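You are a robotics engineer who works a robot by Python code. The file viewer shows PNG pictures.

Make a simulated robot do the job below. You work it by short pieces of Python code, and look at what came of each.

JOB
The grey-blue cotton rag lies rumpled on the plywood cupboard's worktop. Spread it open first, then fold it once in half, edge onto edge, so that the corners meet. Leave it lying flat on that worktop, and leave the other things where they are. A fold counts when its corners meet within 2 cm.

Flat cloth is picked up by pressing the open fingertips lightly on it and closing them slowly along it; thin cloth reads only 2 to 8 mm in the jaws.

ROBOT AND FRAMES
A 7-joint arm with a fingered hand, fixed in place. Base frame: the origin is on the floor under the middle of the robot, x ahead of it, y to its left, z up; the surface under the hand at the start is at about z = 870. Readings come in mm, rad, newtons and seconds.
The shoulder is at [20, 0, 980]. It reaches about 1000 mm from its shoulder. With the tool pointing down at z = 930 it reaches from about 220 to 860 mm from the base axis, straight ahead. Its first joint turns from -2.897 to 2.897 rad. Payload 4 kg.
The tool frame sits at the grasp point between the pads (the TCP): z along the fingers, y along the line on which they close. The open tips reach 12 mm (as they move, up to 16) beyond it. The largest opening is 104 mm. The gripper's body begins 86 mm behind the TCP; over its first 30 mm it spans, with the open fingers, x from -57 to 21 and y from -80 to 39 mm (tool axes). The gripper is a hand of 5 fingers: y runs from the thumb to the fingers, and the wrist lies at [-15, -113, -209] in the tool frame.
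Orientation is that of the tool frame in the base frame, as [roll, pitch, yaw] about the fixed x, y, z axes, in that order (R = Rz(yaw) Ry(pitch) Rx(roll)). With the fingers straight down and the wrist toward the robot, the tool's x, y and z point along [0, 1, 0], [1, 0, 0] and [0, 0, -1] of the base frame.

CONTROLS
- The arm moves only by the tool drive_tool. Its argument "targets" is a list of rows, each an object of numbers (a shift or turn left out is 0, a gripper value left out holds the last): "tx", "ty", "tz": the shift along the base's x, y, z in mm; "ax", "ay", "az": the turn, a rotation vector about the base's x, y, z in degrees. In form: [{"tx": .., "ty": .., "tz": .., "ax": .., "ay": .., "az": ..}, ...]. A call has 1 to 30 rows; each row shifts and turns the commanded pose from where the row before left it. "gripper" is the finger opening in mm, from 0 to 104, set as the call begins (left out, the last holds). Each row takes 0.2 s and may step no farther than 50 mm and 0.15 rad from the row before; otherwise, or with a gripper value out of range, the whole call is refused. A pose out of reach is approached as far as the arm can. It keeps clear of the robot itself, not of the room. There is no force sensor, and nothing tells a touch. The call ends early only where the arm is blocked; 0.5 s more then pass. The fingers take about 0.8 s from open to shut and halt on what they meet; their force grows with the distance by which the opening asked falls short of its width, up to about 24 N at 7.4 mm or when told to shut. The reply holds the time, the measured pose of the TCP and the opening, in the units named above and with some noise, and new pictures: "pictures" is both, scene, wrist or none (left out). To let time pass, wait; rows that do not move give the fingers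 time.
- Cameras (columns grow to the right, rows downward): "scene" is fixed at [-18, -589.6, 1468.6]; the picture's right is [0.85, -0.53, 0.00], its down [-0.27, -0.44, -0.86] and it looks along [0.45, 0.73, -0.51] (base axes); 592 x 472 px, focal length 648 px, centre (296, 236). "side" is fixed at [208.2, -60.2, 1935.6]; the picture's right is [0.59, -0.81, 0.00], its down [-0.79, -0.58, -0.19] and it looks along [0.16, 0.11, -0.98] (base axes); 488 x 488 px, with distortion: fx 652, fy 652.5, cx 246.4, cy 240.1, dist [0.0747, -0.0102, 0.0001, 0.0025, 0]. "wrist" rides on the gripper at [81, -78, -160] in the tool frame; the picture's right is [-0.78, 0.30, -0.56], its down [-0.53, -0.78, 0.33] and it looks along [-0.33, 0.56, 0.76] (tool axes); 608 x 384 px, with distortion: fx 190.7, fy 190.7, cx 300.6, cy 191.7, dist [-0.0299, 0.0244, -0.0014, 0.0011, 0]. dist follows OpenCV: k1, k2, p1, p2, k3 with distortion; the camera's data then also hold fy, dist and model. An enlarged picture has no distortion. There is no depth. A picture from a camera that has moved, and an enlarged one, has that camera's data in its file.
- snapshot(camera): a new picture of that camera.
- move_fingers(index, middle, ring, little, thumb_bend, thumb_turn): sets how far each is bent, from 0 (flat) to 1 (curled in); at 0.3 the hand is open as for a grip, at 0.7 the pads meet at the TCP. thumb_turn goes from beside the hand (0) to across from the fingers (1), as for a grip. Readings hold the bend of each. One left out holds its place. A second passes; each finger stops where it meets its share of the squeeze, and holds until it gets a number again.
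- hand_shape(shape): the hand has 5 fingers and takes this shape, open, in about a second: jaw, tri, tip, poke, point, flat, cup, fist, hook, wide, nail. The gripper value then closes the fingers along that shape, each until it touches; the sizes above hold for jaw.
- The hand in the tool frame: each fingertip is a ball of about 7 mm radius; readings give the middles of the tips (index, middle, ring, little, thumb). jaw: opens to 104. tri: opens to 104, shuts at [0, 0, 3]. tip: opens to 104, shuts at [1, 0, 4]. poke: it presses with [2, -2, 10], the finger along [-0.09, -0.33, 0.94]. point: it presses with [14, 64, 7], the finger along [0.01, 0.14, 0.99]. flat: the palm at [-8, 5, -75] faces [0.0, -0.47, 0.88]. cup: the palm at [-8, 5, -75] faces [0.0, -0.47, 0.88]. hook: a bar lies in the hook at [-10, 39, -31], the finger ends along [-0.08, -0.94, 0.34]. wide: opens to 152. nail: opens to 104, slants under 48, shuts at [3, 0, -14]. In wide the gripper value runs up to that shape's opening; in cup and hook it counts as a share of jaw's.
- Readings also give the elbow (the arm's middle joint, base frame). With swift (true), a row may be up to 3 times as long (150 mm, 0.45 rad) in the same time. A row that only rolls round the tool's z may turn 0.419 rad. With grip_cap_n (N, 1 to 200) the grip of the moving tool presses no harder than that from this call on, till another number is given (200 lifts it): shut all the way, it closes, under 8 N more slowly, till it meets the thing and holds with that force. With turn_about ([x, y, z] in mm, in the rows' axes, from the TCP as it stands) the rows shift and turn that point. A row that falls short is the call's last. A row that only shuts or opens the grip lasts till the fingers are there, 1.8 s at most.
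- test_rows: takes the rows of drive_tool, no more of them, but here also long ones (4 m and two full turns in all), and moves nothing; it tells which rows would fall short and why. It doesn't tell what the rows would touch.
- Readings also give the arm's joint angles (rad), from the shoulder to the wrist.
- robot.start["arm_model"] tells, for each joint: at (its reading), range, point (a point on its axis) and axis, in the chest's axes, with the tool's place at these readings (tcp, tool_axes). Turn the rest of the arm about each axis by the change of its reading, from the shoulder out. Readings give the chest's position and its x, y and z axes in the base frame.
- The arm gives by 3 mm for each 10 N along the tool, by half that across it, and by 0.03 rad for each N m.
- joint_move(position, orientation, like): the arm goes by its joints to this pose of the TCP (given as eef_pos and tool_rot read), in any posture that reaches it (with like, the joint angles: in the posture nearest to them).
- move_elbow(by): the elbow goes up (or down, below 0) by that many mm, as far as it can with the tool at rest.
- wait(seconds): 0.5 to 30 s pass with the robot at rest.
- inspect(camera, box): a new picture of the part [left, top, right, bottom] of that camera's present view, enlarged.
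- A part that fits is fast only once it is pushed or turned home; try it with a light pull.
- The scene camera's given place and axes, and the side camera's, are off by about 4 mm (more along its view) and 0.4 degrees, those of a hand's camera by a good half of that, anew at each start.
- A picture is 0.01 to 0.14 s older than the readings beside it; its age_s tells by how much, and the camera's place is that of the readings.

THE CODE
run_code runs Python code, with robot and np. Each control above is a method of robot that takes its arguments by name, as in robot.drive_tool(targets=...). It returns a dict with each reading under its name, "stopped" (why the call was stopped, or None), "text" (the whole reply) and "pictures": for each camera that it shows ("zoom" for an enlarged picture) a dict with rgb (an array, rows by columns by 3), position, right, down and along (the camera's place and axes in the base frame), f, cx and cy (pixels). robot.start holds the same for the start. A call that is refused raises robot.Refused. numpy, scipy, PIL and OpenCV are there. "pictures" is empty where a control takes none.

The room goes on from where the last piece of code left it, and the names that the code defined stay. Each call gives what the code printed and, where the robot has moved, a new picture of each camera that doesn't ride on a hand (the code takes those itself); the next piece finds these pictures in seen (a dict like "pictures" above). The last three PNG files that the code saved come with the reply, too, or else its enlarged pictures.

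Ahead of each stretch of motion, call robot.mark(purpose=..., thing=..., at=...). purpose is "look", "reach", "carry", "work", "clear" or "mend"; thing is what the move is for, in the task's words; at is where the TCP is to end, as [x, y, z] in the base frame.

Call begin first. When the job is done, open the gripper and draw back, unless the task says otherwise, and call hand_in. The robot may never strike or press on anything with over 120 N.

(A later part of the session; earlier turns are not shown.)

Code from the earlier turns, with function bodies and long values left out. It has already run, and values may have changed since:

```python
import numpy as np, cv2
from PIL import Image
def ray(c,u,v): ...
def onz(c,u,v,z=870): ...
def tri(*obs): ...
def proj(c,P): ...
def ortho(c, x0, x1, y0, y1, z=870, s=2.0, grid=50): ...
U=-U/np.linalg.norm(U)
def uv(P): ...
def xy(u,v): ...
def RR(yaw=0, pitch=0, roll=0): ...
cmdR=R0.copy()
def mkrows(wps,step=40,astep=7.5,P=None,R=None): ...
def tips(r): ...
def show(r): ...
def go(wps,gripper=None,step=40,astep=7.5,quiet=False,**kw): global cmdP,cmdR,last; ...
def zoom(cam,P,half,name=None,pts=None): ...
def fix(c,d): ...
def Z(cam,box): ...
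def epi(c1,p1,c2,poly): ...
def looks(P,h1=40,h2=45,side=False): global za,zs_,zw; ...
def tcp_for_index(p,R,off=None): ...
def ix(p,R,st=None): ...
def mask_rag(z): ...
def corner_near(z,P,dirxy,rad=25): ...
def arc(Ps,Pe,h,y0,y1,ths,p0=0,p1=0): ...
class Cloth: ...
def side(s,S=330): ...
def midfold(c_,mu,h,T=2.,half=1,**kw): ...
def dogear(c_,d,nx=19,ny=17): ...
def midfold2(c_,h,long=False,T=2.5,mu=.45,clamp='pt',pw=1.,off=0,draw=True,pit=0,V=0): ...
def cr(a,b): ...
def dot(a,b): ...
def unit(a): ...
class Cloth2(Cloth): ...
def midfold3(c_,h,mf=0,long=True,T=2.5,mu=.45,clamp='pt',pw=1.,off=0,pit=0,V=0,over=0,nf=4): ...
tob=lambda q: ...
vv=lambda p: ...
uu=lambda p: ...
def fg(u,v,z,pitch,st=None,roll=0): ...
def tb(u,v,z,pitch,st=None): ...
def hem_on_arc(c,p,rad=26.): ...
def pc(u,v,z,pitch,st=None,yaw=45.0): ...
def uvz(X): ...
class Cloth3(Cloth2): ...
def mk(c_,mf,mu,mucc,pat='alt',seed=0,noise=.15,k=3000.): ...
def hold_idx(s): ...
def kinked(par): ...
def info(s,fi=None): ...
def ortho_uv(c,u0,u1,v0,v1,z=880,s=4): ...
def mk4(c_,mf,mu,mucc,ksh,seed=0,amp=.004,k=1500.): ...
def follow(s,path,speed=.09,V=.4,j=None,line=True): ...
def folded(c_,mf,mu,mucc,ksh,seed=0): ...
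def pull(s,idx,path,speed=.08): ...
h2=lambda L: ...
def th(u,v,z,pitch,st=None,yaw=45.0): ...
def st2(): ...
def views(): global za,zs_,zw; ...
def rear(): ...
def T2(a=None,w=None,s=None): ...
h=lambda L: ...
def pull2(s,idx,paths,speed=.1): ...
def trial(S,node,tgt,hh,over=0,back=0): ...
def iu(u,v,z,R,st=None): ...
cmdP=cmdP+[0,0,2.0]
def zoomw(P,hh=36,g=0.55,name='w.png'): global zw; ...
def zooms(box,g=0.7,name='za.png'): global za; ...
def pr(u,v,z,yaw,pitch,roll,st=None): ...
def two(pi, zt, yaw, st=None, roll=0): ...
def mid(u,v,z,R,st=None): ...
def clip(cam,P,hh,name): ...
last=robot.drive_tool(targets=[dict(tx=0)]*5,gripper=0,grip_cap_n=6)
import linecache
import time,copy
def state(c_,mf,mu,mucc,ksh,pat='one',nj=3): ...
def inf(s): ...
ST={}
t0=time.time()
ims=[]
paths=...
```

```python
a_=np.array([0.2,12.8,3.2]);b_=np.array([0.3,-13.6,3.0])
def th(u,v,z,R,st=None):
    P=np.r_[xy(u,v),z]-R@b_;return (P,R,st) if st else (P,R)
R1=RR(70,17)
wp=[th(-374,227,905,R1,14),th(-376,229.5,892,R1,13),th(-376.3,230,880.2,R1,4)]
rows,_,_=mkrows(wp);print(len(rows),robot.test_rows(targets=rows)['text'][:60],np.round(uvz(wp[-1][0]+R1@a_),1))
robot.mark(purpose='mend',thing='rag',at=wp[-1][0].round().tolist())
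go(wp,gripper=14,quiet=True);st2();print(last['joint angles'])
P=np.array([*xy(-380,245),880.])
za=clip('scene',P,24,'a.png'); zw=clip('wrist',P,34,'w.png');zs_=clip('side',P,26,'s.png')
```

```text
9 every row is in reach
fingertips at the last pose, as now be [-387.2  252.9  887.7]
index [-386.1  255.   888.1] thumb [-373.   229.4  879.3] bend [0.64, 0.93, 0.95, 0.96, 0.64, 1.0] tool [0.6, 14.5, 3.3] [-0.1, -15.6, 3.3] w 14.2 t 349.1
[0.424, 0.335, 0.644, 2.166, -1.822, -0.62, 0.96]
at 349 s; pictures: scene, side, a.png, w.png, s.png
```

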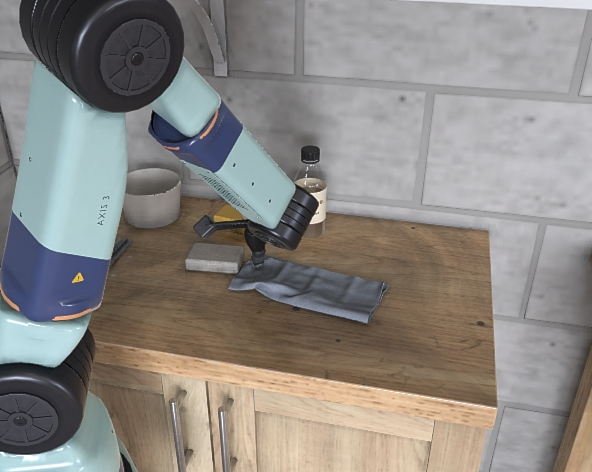

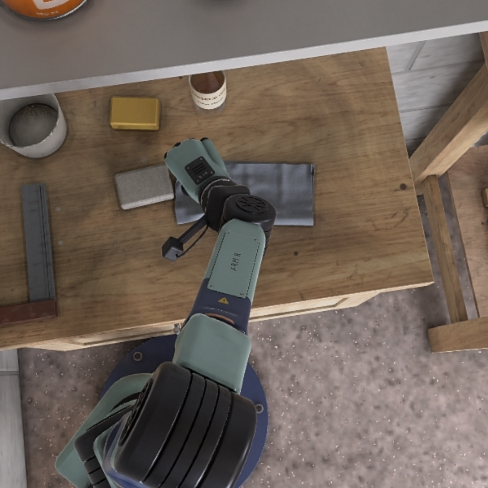

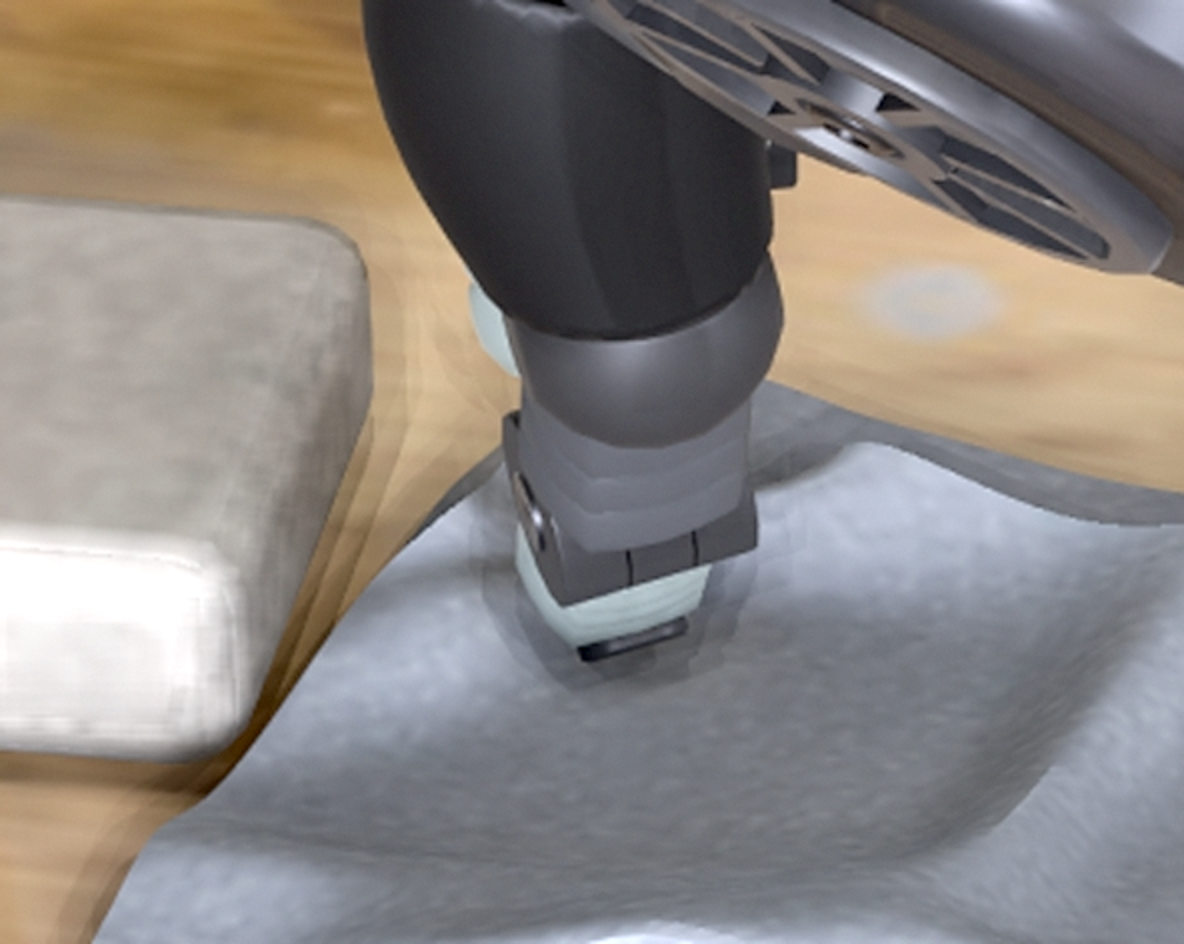

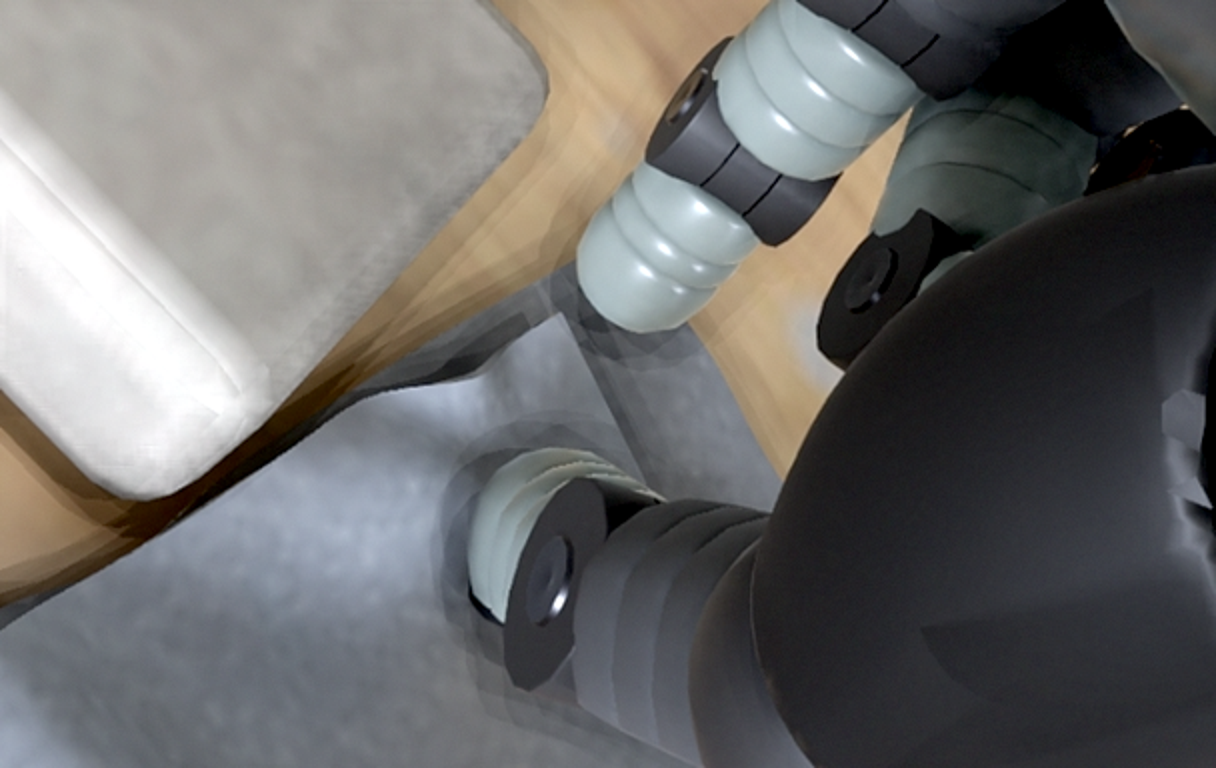

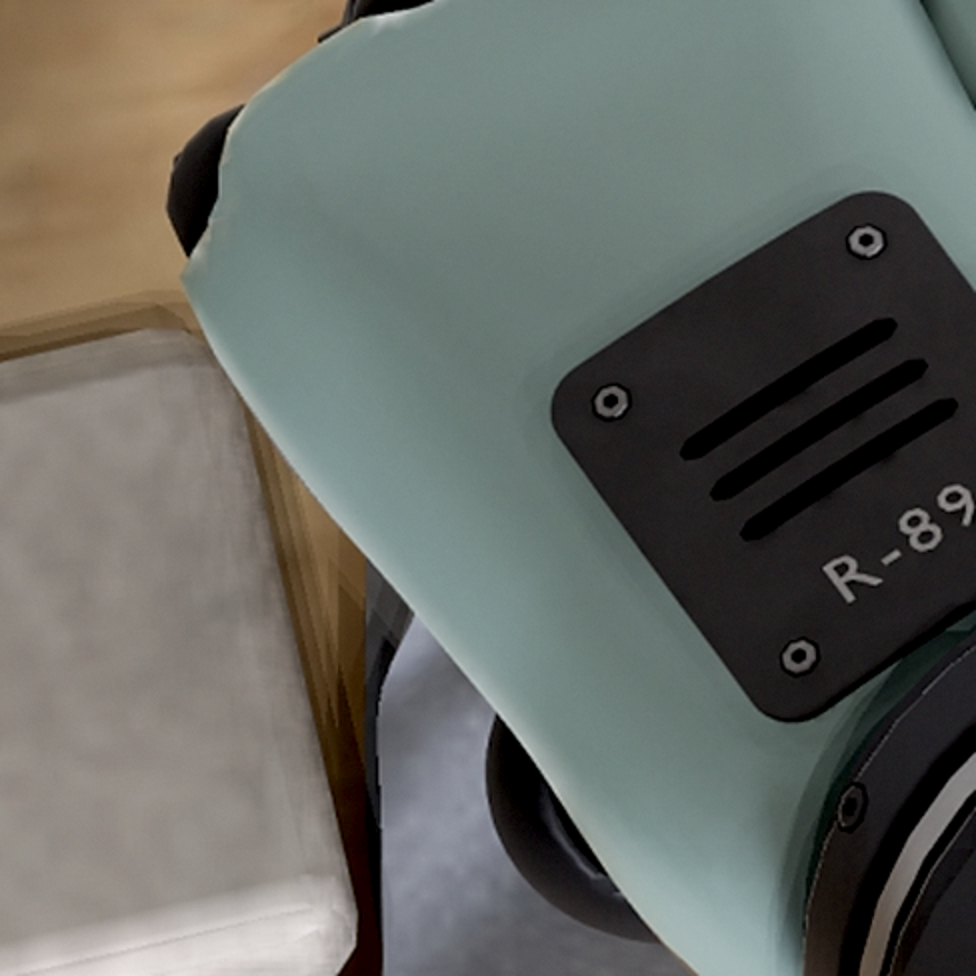

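```python
T=tips(last);p,d=ray(zw,640/2,272/2);Ic=p+d*((T[0]-p)@d)/(d@d);off=T[0]-Ic;print('off',off.round(1))
for z in (874,877,880): print(z,'tip',np.round(uvz(onz(zw,562/2,313/2,z-off[2])+off),1),'hem',np.round(uvz(onz(zw,635/2,455/2,z-off[2])+off),1),'edge',np.round(uvz(onz(zw,478/2,376/2,z-off[2])+off),1))
b=np.array([0.1,-15.4,3.2]);a=np.array([0.4,14.3,3.3]);Tc=cmdP+cmdR@b;print(np.round(uvz(Tc),1),np.round(uvz(Tc+RR(70,0)@(a-b)),1),np.round(uvz(T[4]+RR(70,0)@(a-b)),1))
```

```text
off [2.2 1.2 2.9]
874 tip [-387.4  258.4  874. ] hem [-372.4  253.3  874. ] edge [-388.6  243.9  874. ]
877 tip [-387.6  255.1  877. ] hem [-373.   250.2  877. ] edge [-388.8  241.   877. ]
880 tip [-387.8  251.8  880. ] hem [-373.5  247.   880. ] edge [-389.  238.  880.]
[-375.4  228.6  879.5] [-388.5  255.2  879.4] [-386.1  256.   879.2]
at 349 s; pictures: none, as the robot has not moved
```

```python
last=robot.move_fingers(index=0.67);st2()
a=np.array(last['fingertips'][0]);
from scipy.optimize import brentq
pp=brentq(lambda p:(RR(70,p)@(a-b))[2]+0.2,-30,30);R=RR(70,pp);print(pp,np.round(uvz(Tc+R@(a-b)),1))
go([(Tc+[0,0,-0.2]-R@b,R)],astep=4.5,quiet=True);st2()
za=clip('scene',P,24,'a.png'); zw=clip('wrist',P,30,'w.png')
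```

```text
index [-389.1  249.7  886.7] thumb [-372.8  229.3  879.4] bend [0.67, 0.93, 0.95, 0.96, 0.64, 1.0] tool [5.6, 10.9, 3.7] [-0.1, -15.6, 3.3] w 11.2 t 349.9
0.6535073413464054 [-391.7  249.9  879.3]
index [-389.6  250.3  880.4] thumb [-372.7  229.   881.3] bend [0.67, 0.93, 0.95, 0.96, 0.65, 1.0] tool [5.9, 10.9, 4.5] [-0.1, -15.6, 3.3] w 11.4 t 351.2
at 351 s; pictures: scene, side, a.png, w.png
```

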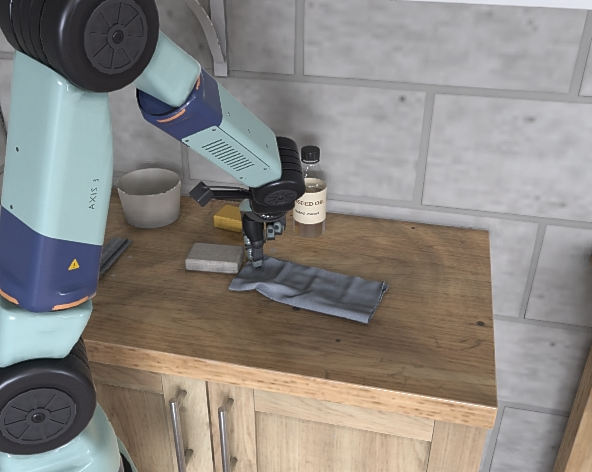

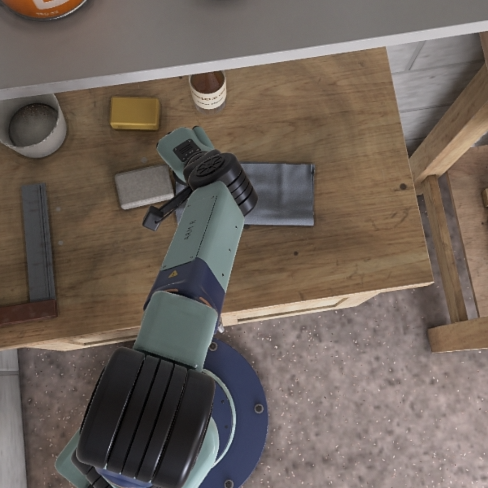

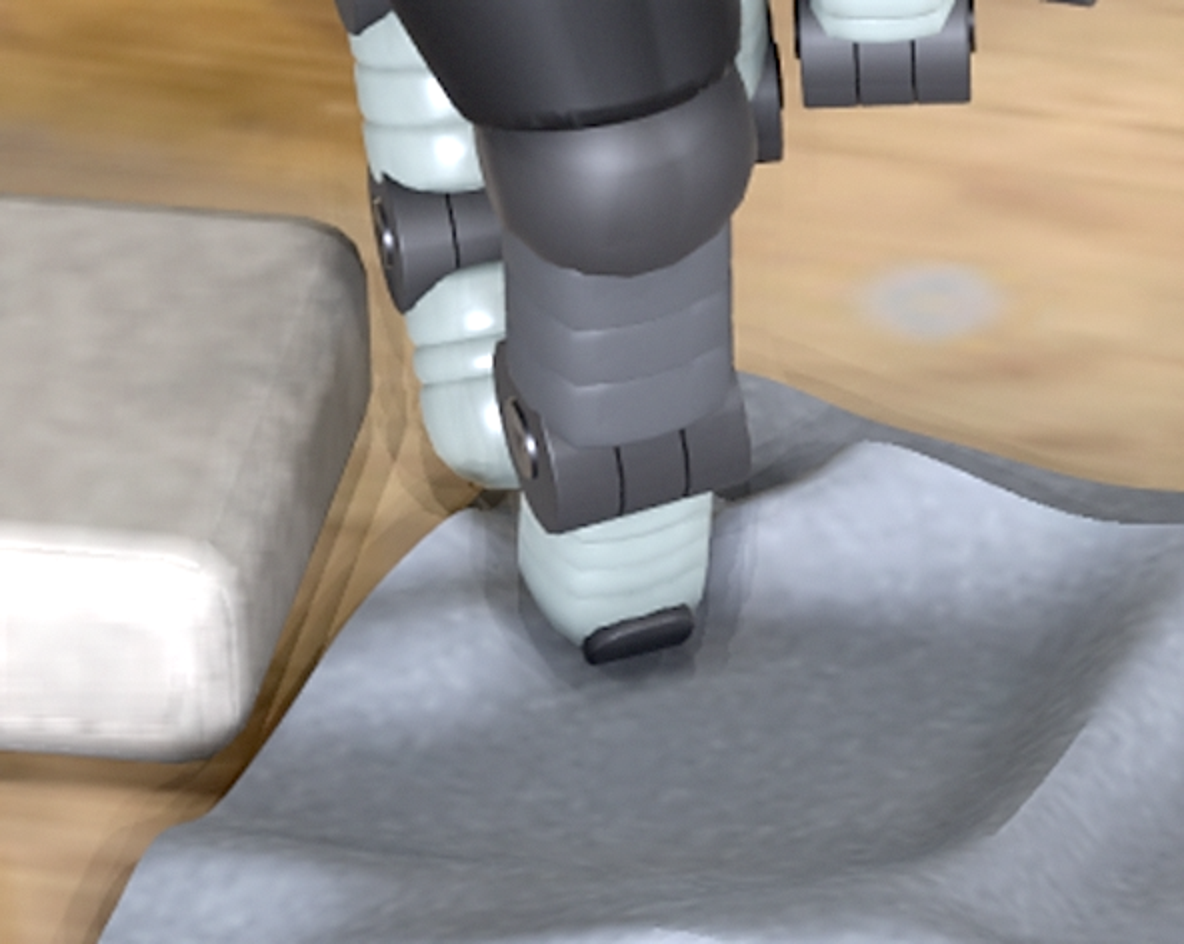

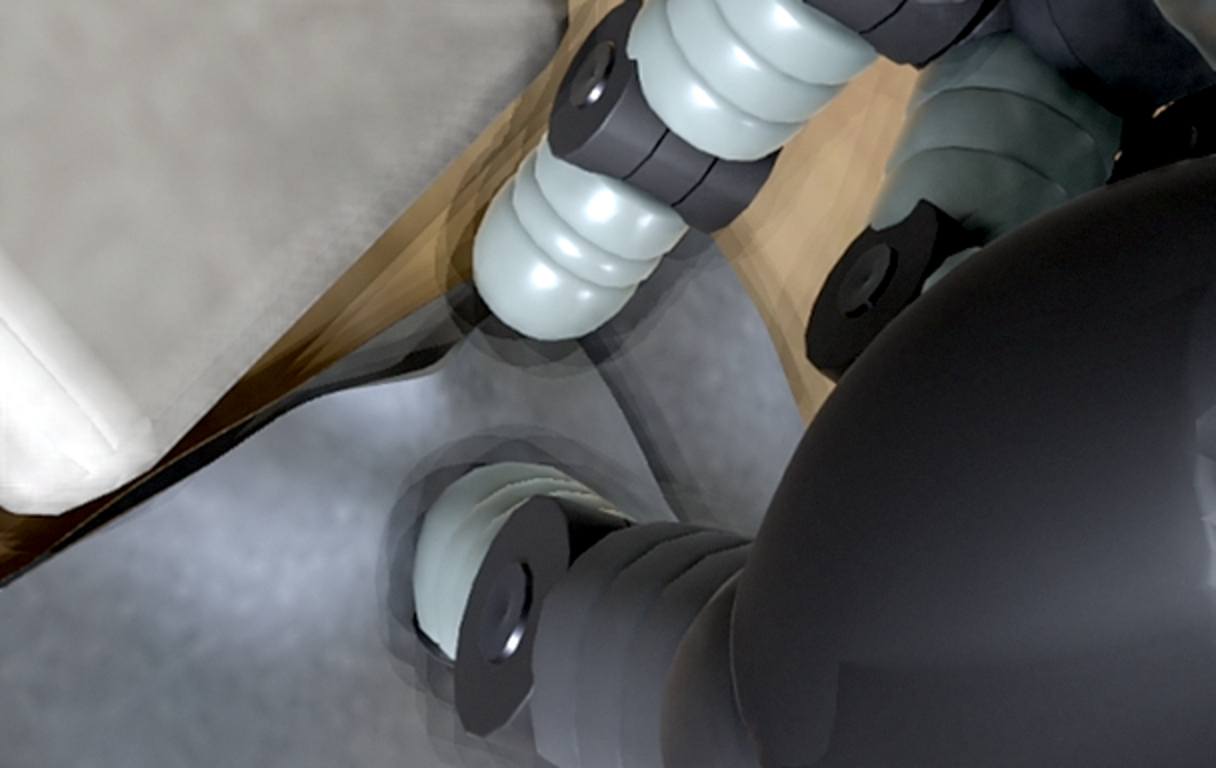

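```python
p0=cmdP.copy()
go([(p0+[0,0,-0.7],None)],quiet=True)
go([(cmdP,None)]*4,gripper=19,quiet=True);st2()
za=clip('scene',P,24,'a.png'); zw=clip('wrist',P,30,'w.png')
```

```text
index [-386.   253.6  881. ] thumb [-374.9  232.5  881.2] bend [0.66, 0.97, 0.98, 0.99, 0.66, 1.0] tool [1.2, 12.9, 3.1] [0.4, -10.9, 2.6] w 15.5 t 353.4
at 353 s; pictures: scene, side, a.png, w.png
```

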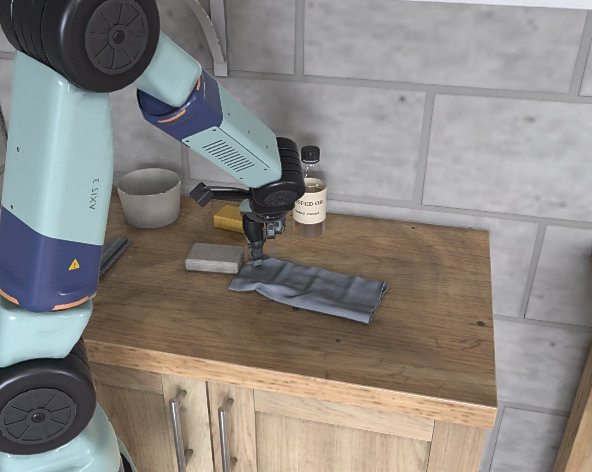

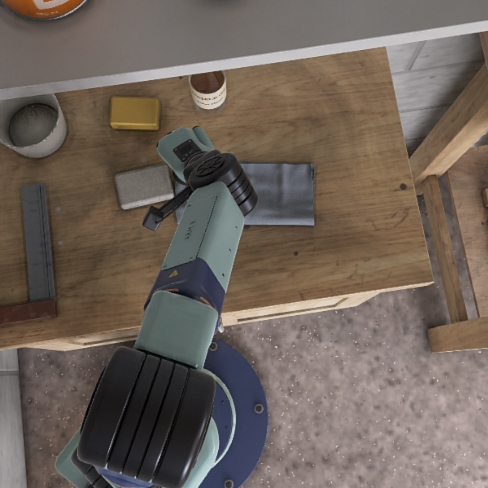

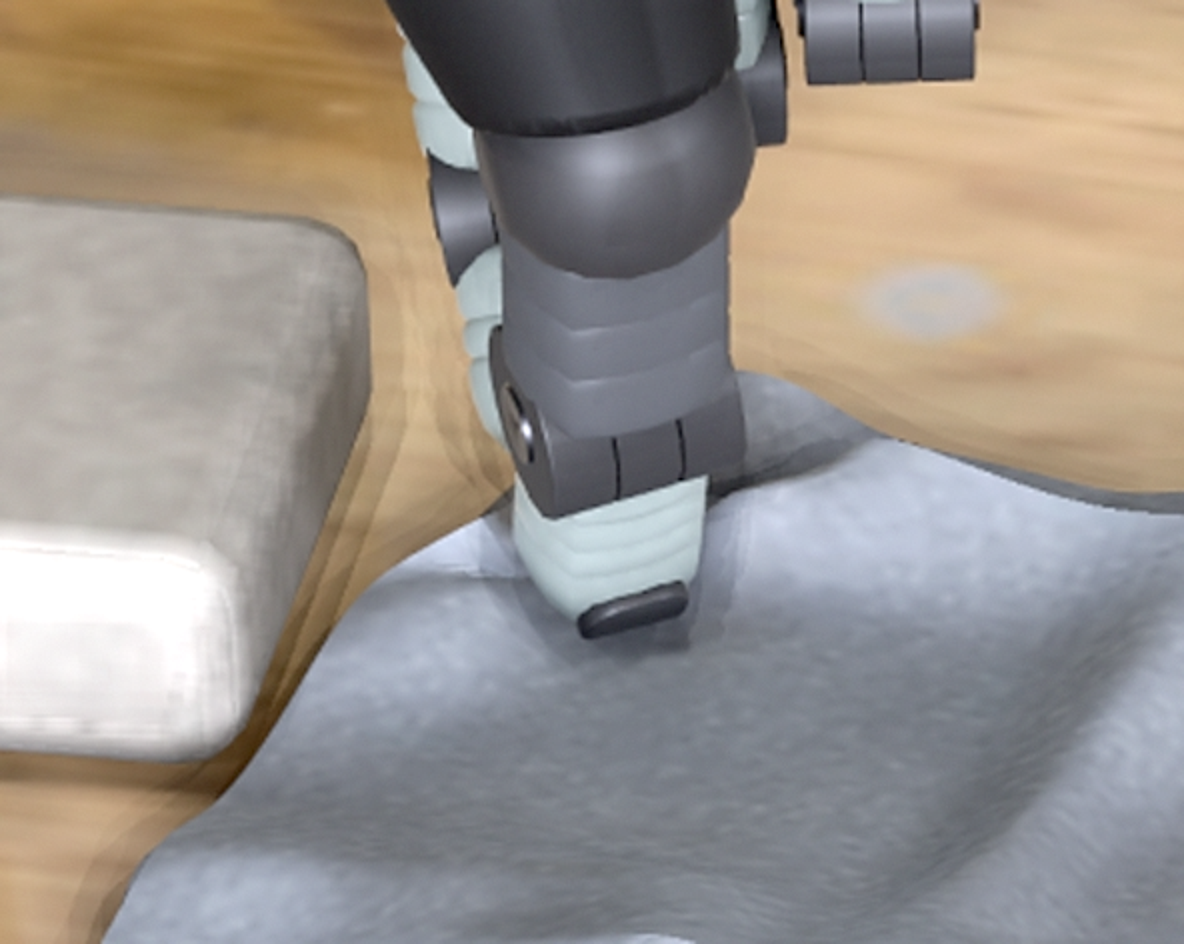

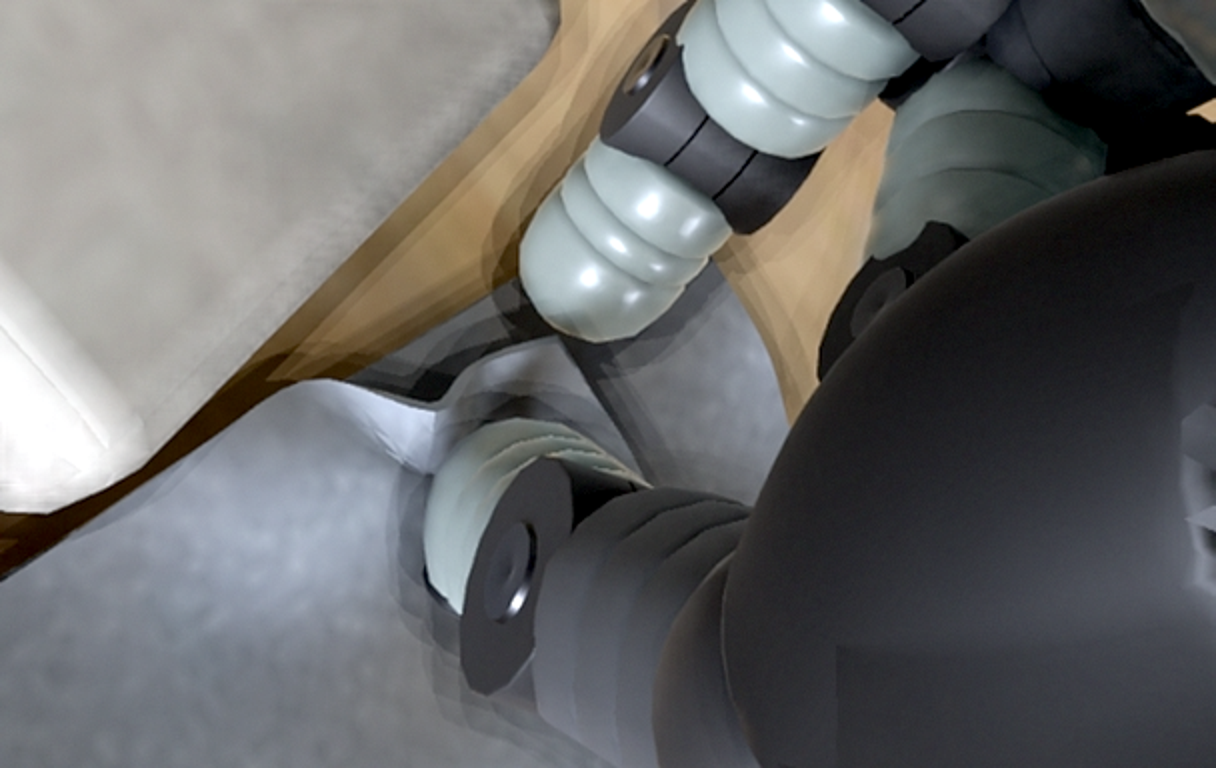

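```python
p0=cmdP.copy()
wp=[(p0+[0,0,9],None,4.5),(p0+[0,0,42]+np.r_[U*16,0],None,17)]
robot.mark(purpose='clear',thing='rag',at=wp[-1][0].round().tolist())
go(wp,quiet=True);st2()
P=np.array([*xy(-378,248),878.])
za=clip('scene',P,22,'a.png'); zw=clip('wrist',P,28,'w.png');zs_=clip('side',P,24,'s.png')
```

```text
index [-371.   257.2  920.1] thumb [-357.1  226.5  920.1] bend [0.62, 0.93, 0.95, 0.96, 0.63, 1.0] tool [-0.7, 16.4, 4.1] [0.2, -17.3, 3.7] w 18.2 t 354.9
at 355 s; pictures: scene, side, a.png, w.png, s.png
```

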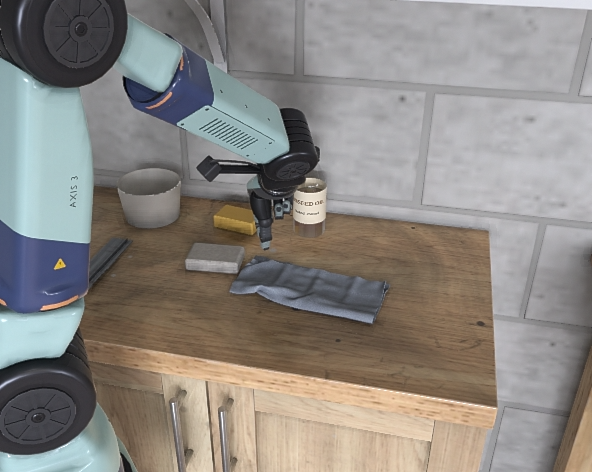

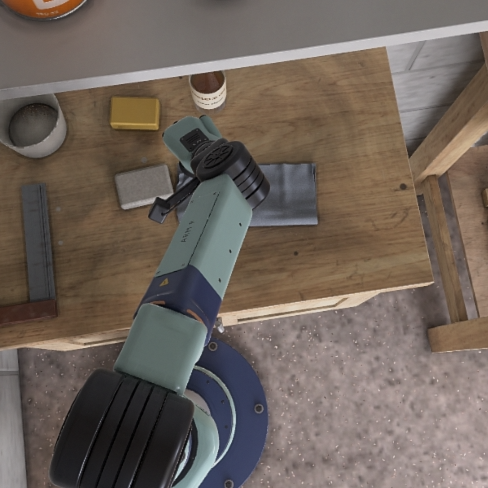

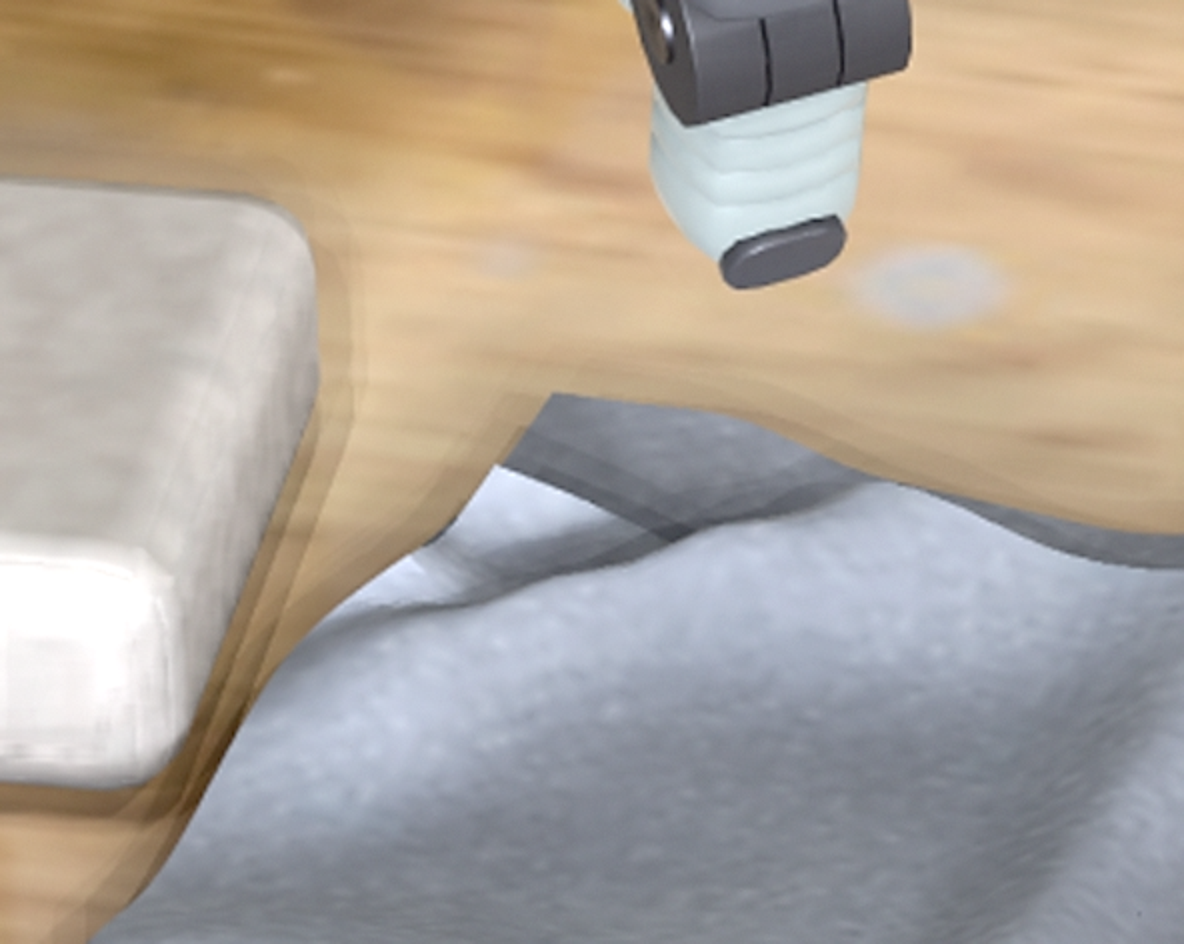

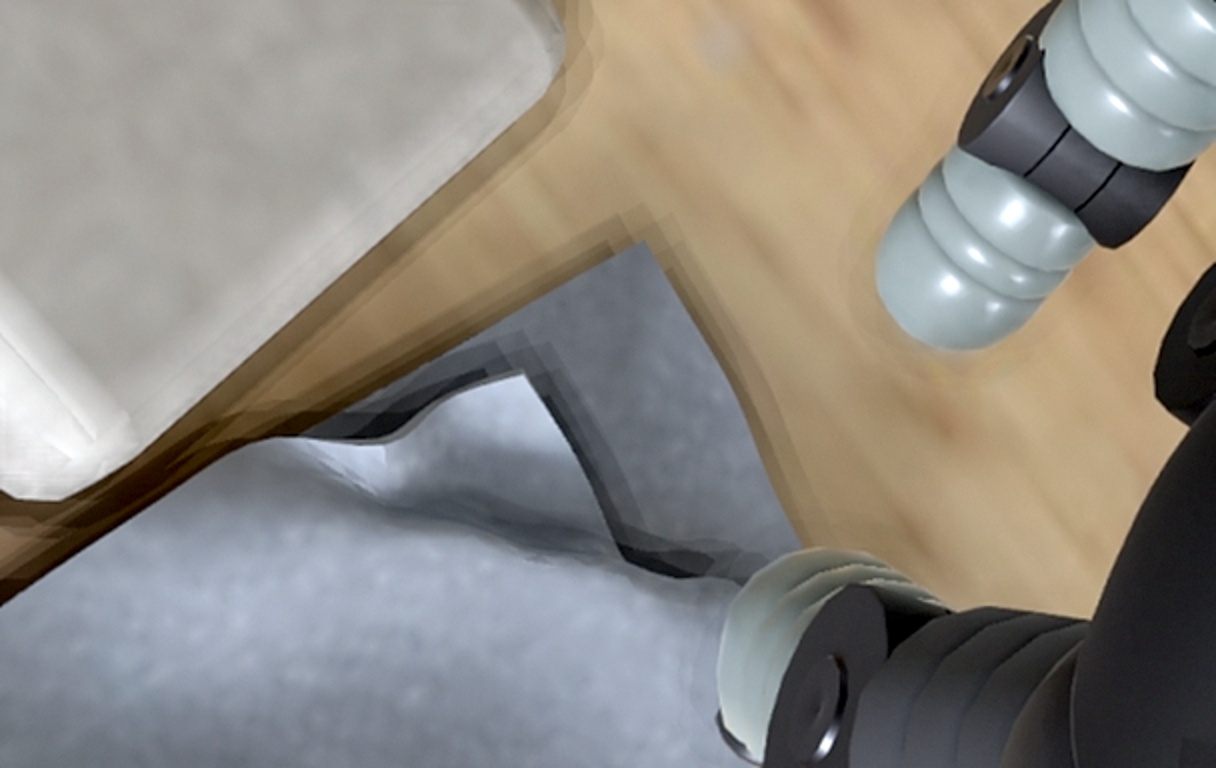

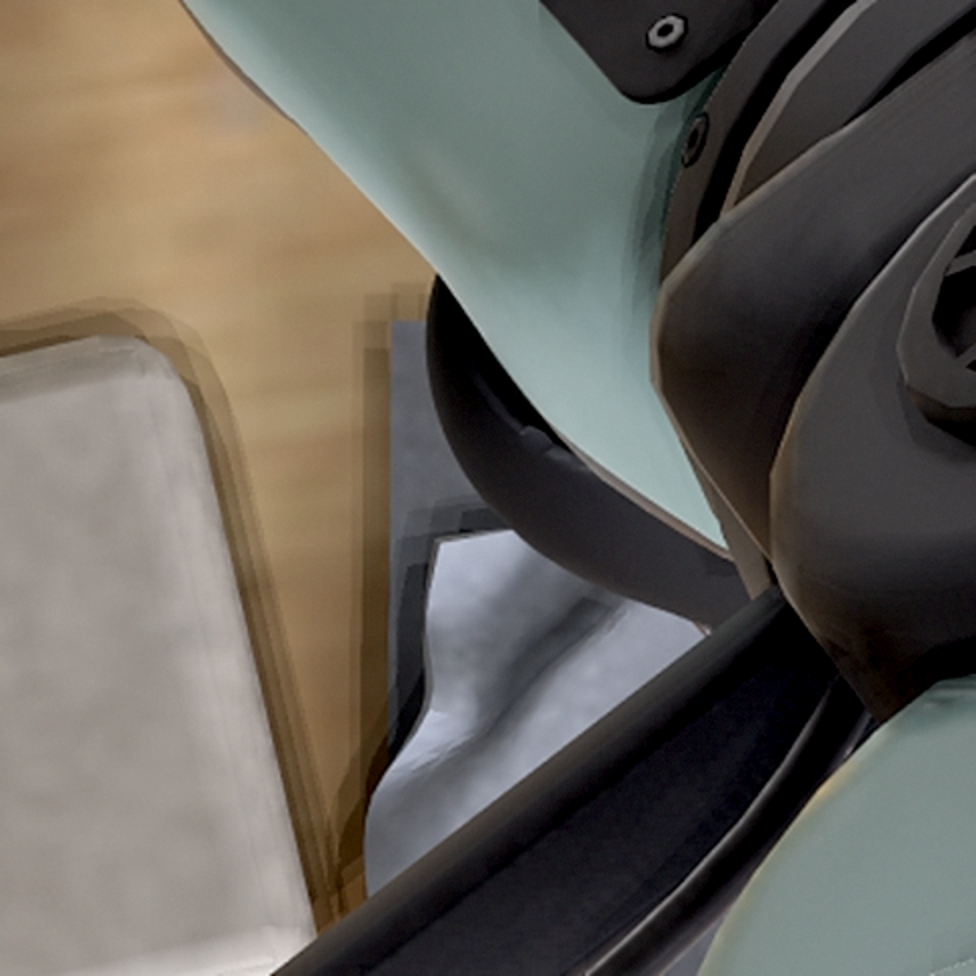

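```python
Cc,e1=T2((495,464),None,(438,542));Dd,e2=T2((553,393),None,(391,321));print(Cc,e1,Dd,e2,Cc-Dd,np.linalg.norm(Cc-Dd))
C2,e1=T2((495,464),(524,374));D2,e2=T2((553,393),(646,240));print(C2,e1,D2,e2,C2-D2,np.linalg.norm(C2-D2))
za=clip('scene',np.r_[xy(-285,200),880],70,'a.png');zw=clip('wrist',np.r_[xy(-350,200),880],62,'w.png')
```

```text
[-384.   243.1  881.6] [1.2, 1.2] [-386.1  264.9  874.4] [1.4, 1.4] [  2.1 -21.8   7.2] 23.054066886343502
[-384.6  239.2  883.5] [0.6, 0.6] [-386.7  260.6  876.4] [0.6, 0.6] [  2.1 -21.4   7.1] 22.644646166367927
at 355 s; pictures: a.png, w.png
```

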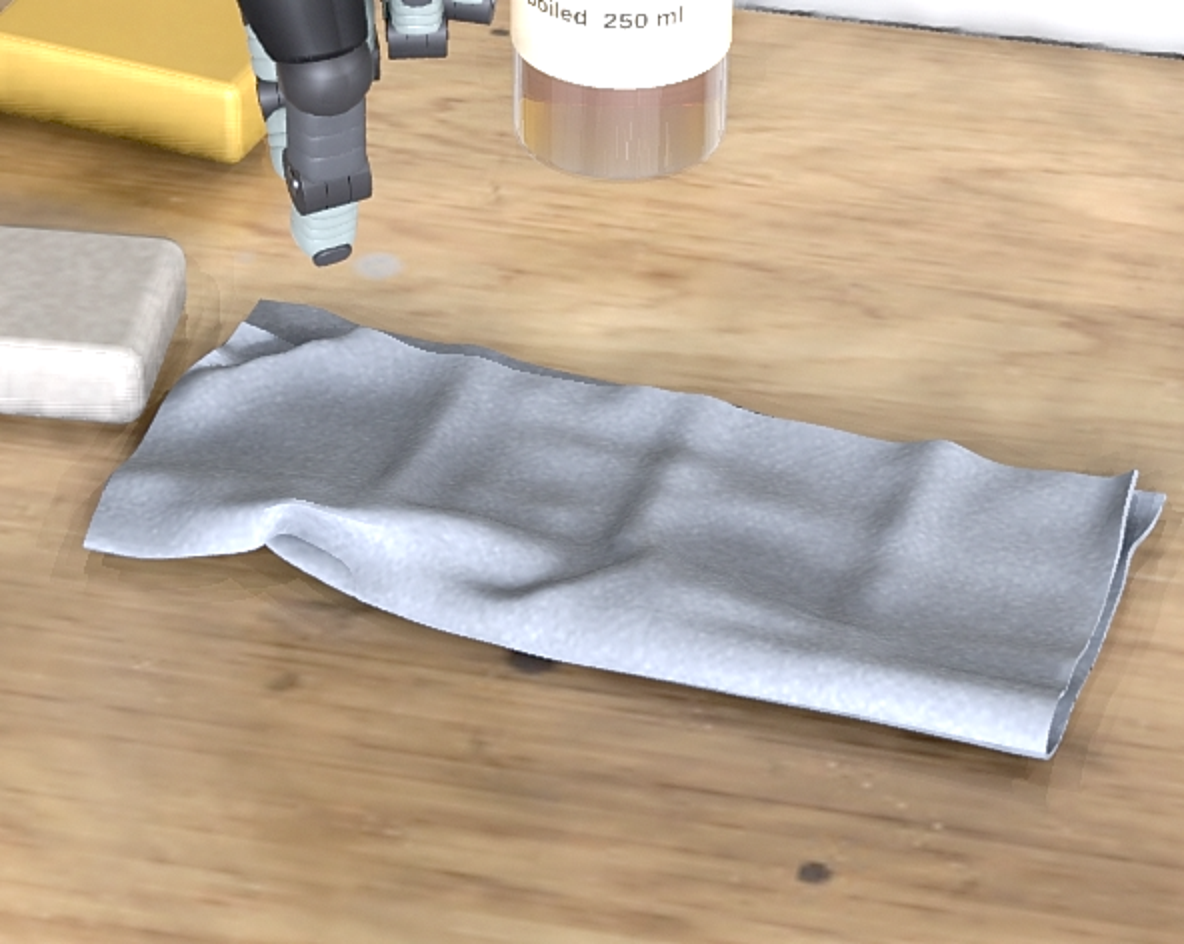

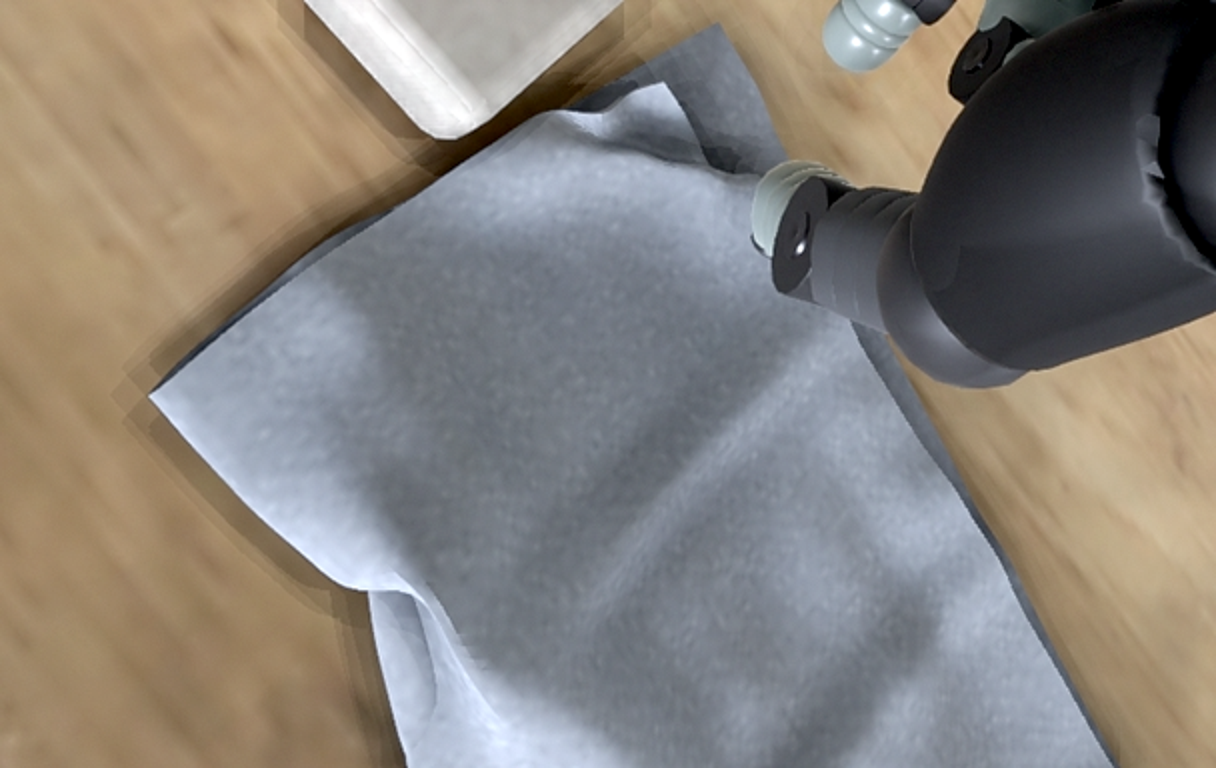

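```python
wp=[pr(-382,248.5,899,54,0,0,12)]
robot.mark(purpose='mend',thing='rag',at=wp[-1][0].round().tolist())
go(wp,gripper=10,quiet=True,astep=6);st2()
P=np.array([*xy(-381,248),884.])
za=clip('scene',P,22,'a.png'); zw=clip('wrist',P,26,'w.png')
```

```text
index [-384.1  255.   901. ] thumb [-380.1  239.1  902.3] bend [0.7, 0.94, 0.96, 0.97, 0.67, 1.0] tool [2.1, 8.0, 2.2] [0.9, -8.4, 0.9] w 9.6 t 356.1
at 356 s; pictures: scene, side, a.png, w.png
```

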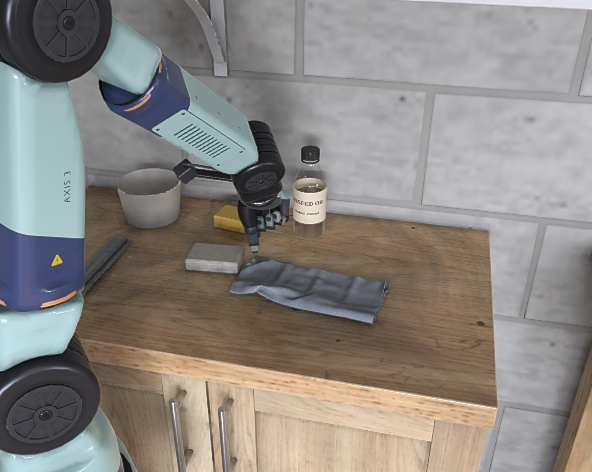

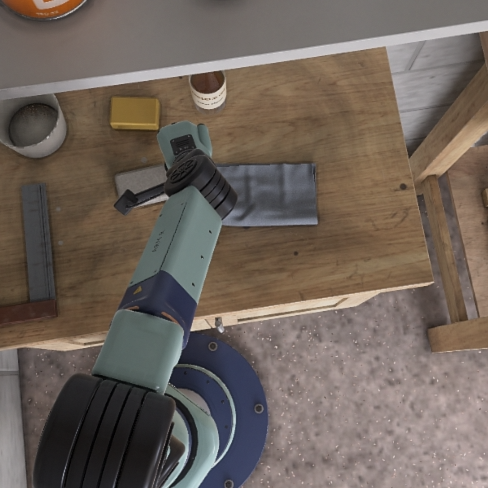

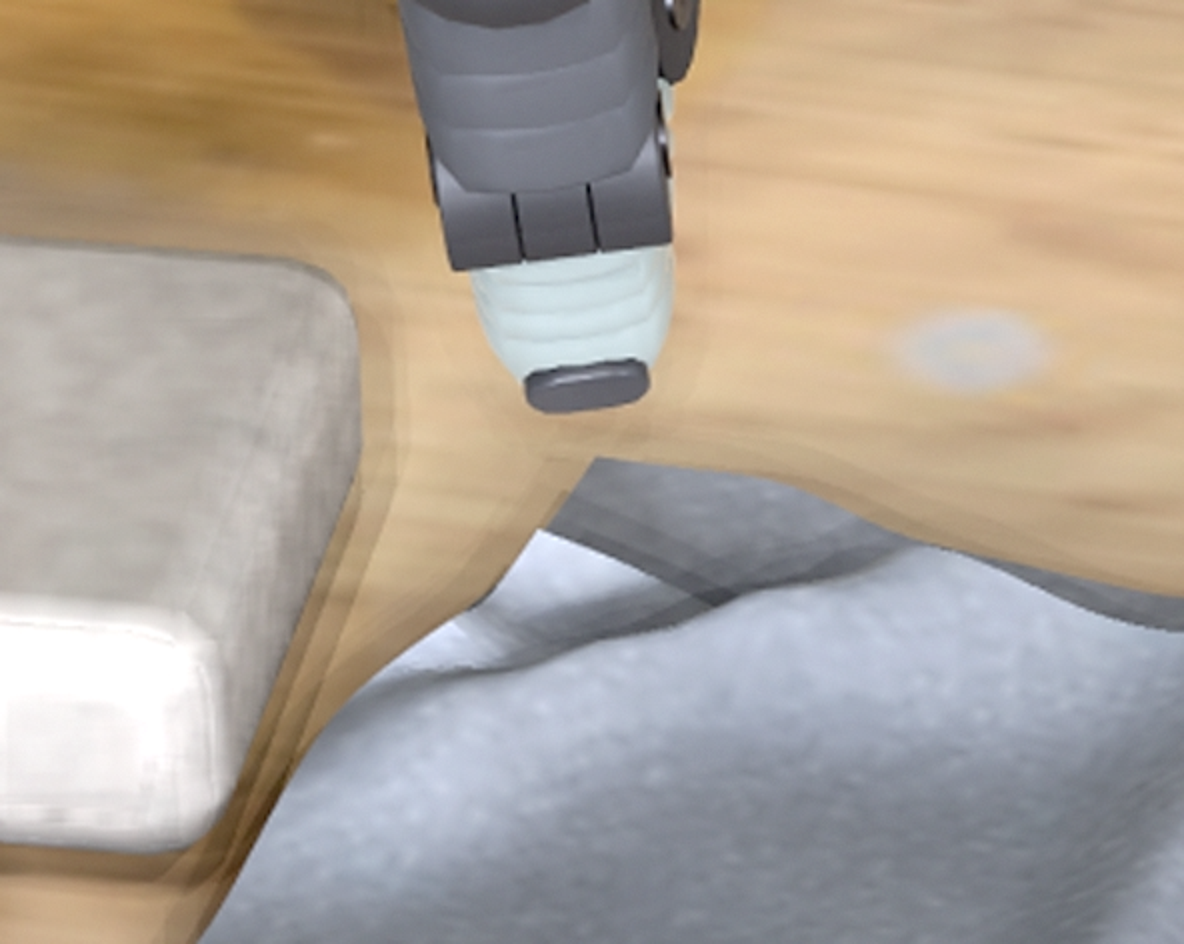

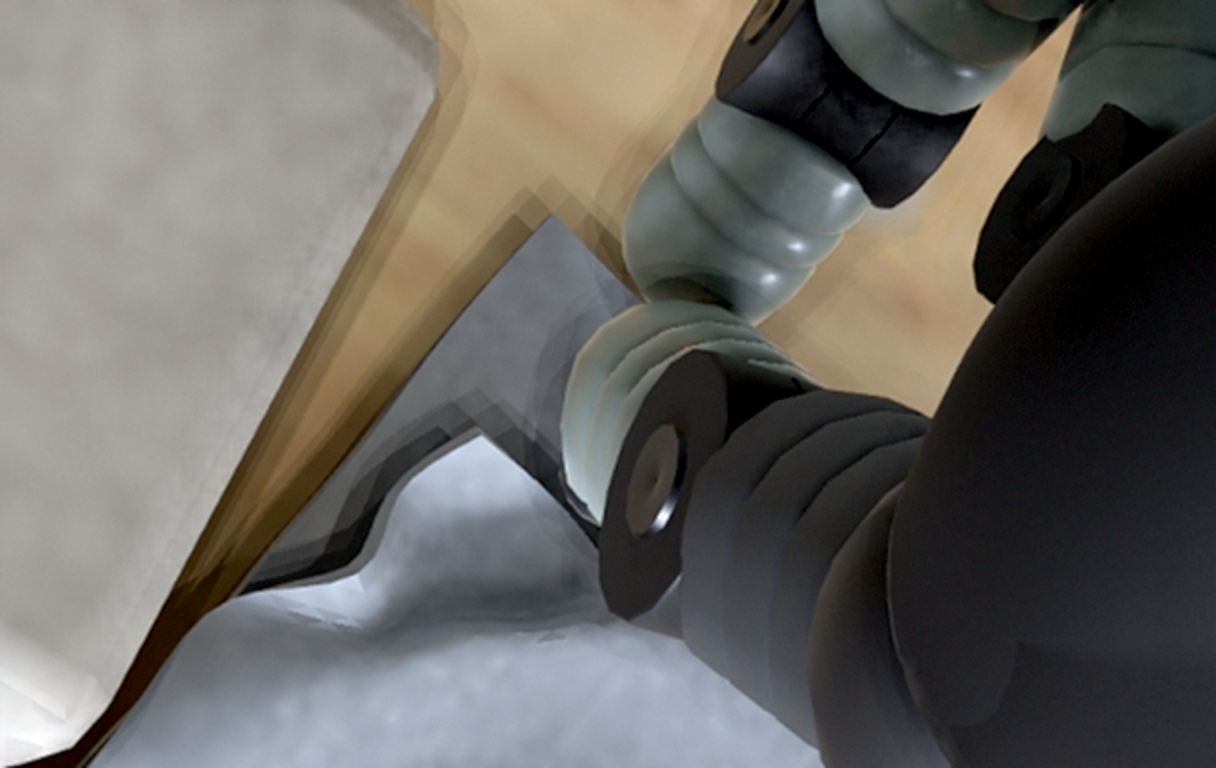

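```python
last=robot.move_fingers(index=0.655,thumb_bend=0.655);st2()
za=clip('scene',P,22,'a.png'); zw=clip('wrist',P,26,'w.png')
```

```text
index [-388.1  260.   899.1] thumb [-378.5  233.2  900. ] bend [0.65, 0.93, 0.95, 0.96, 0.65, 1.0] tool [5.1, 13.6, 4.2] [0.3, -14.5, 3.2] w 13.7 t 357.3
at 357 s; pictures: scene, side, a.png, w.png
```

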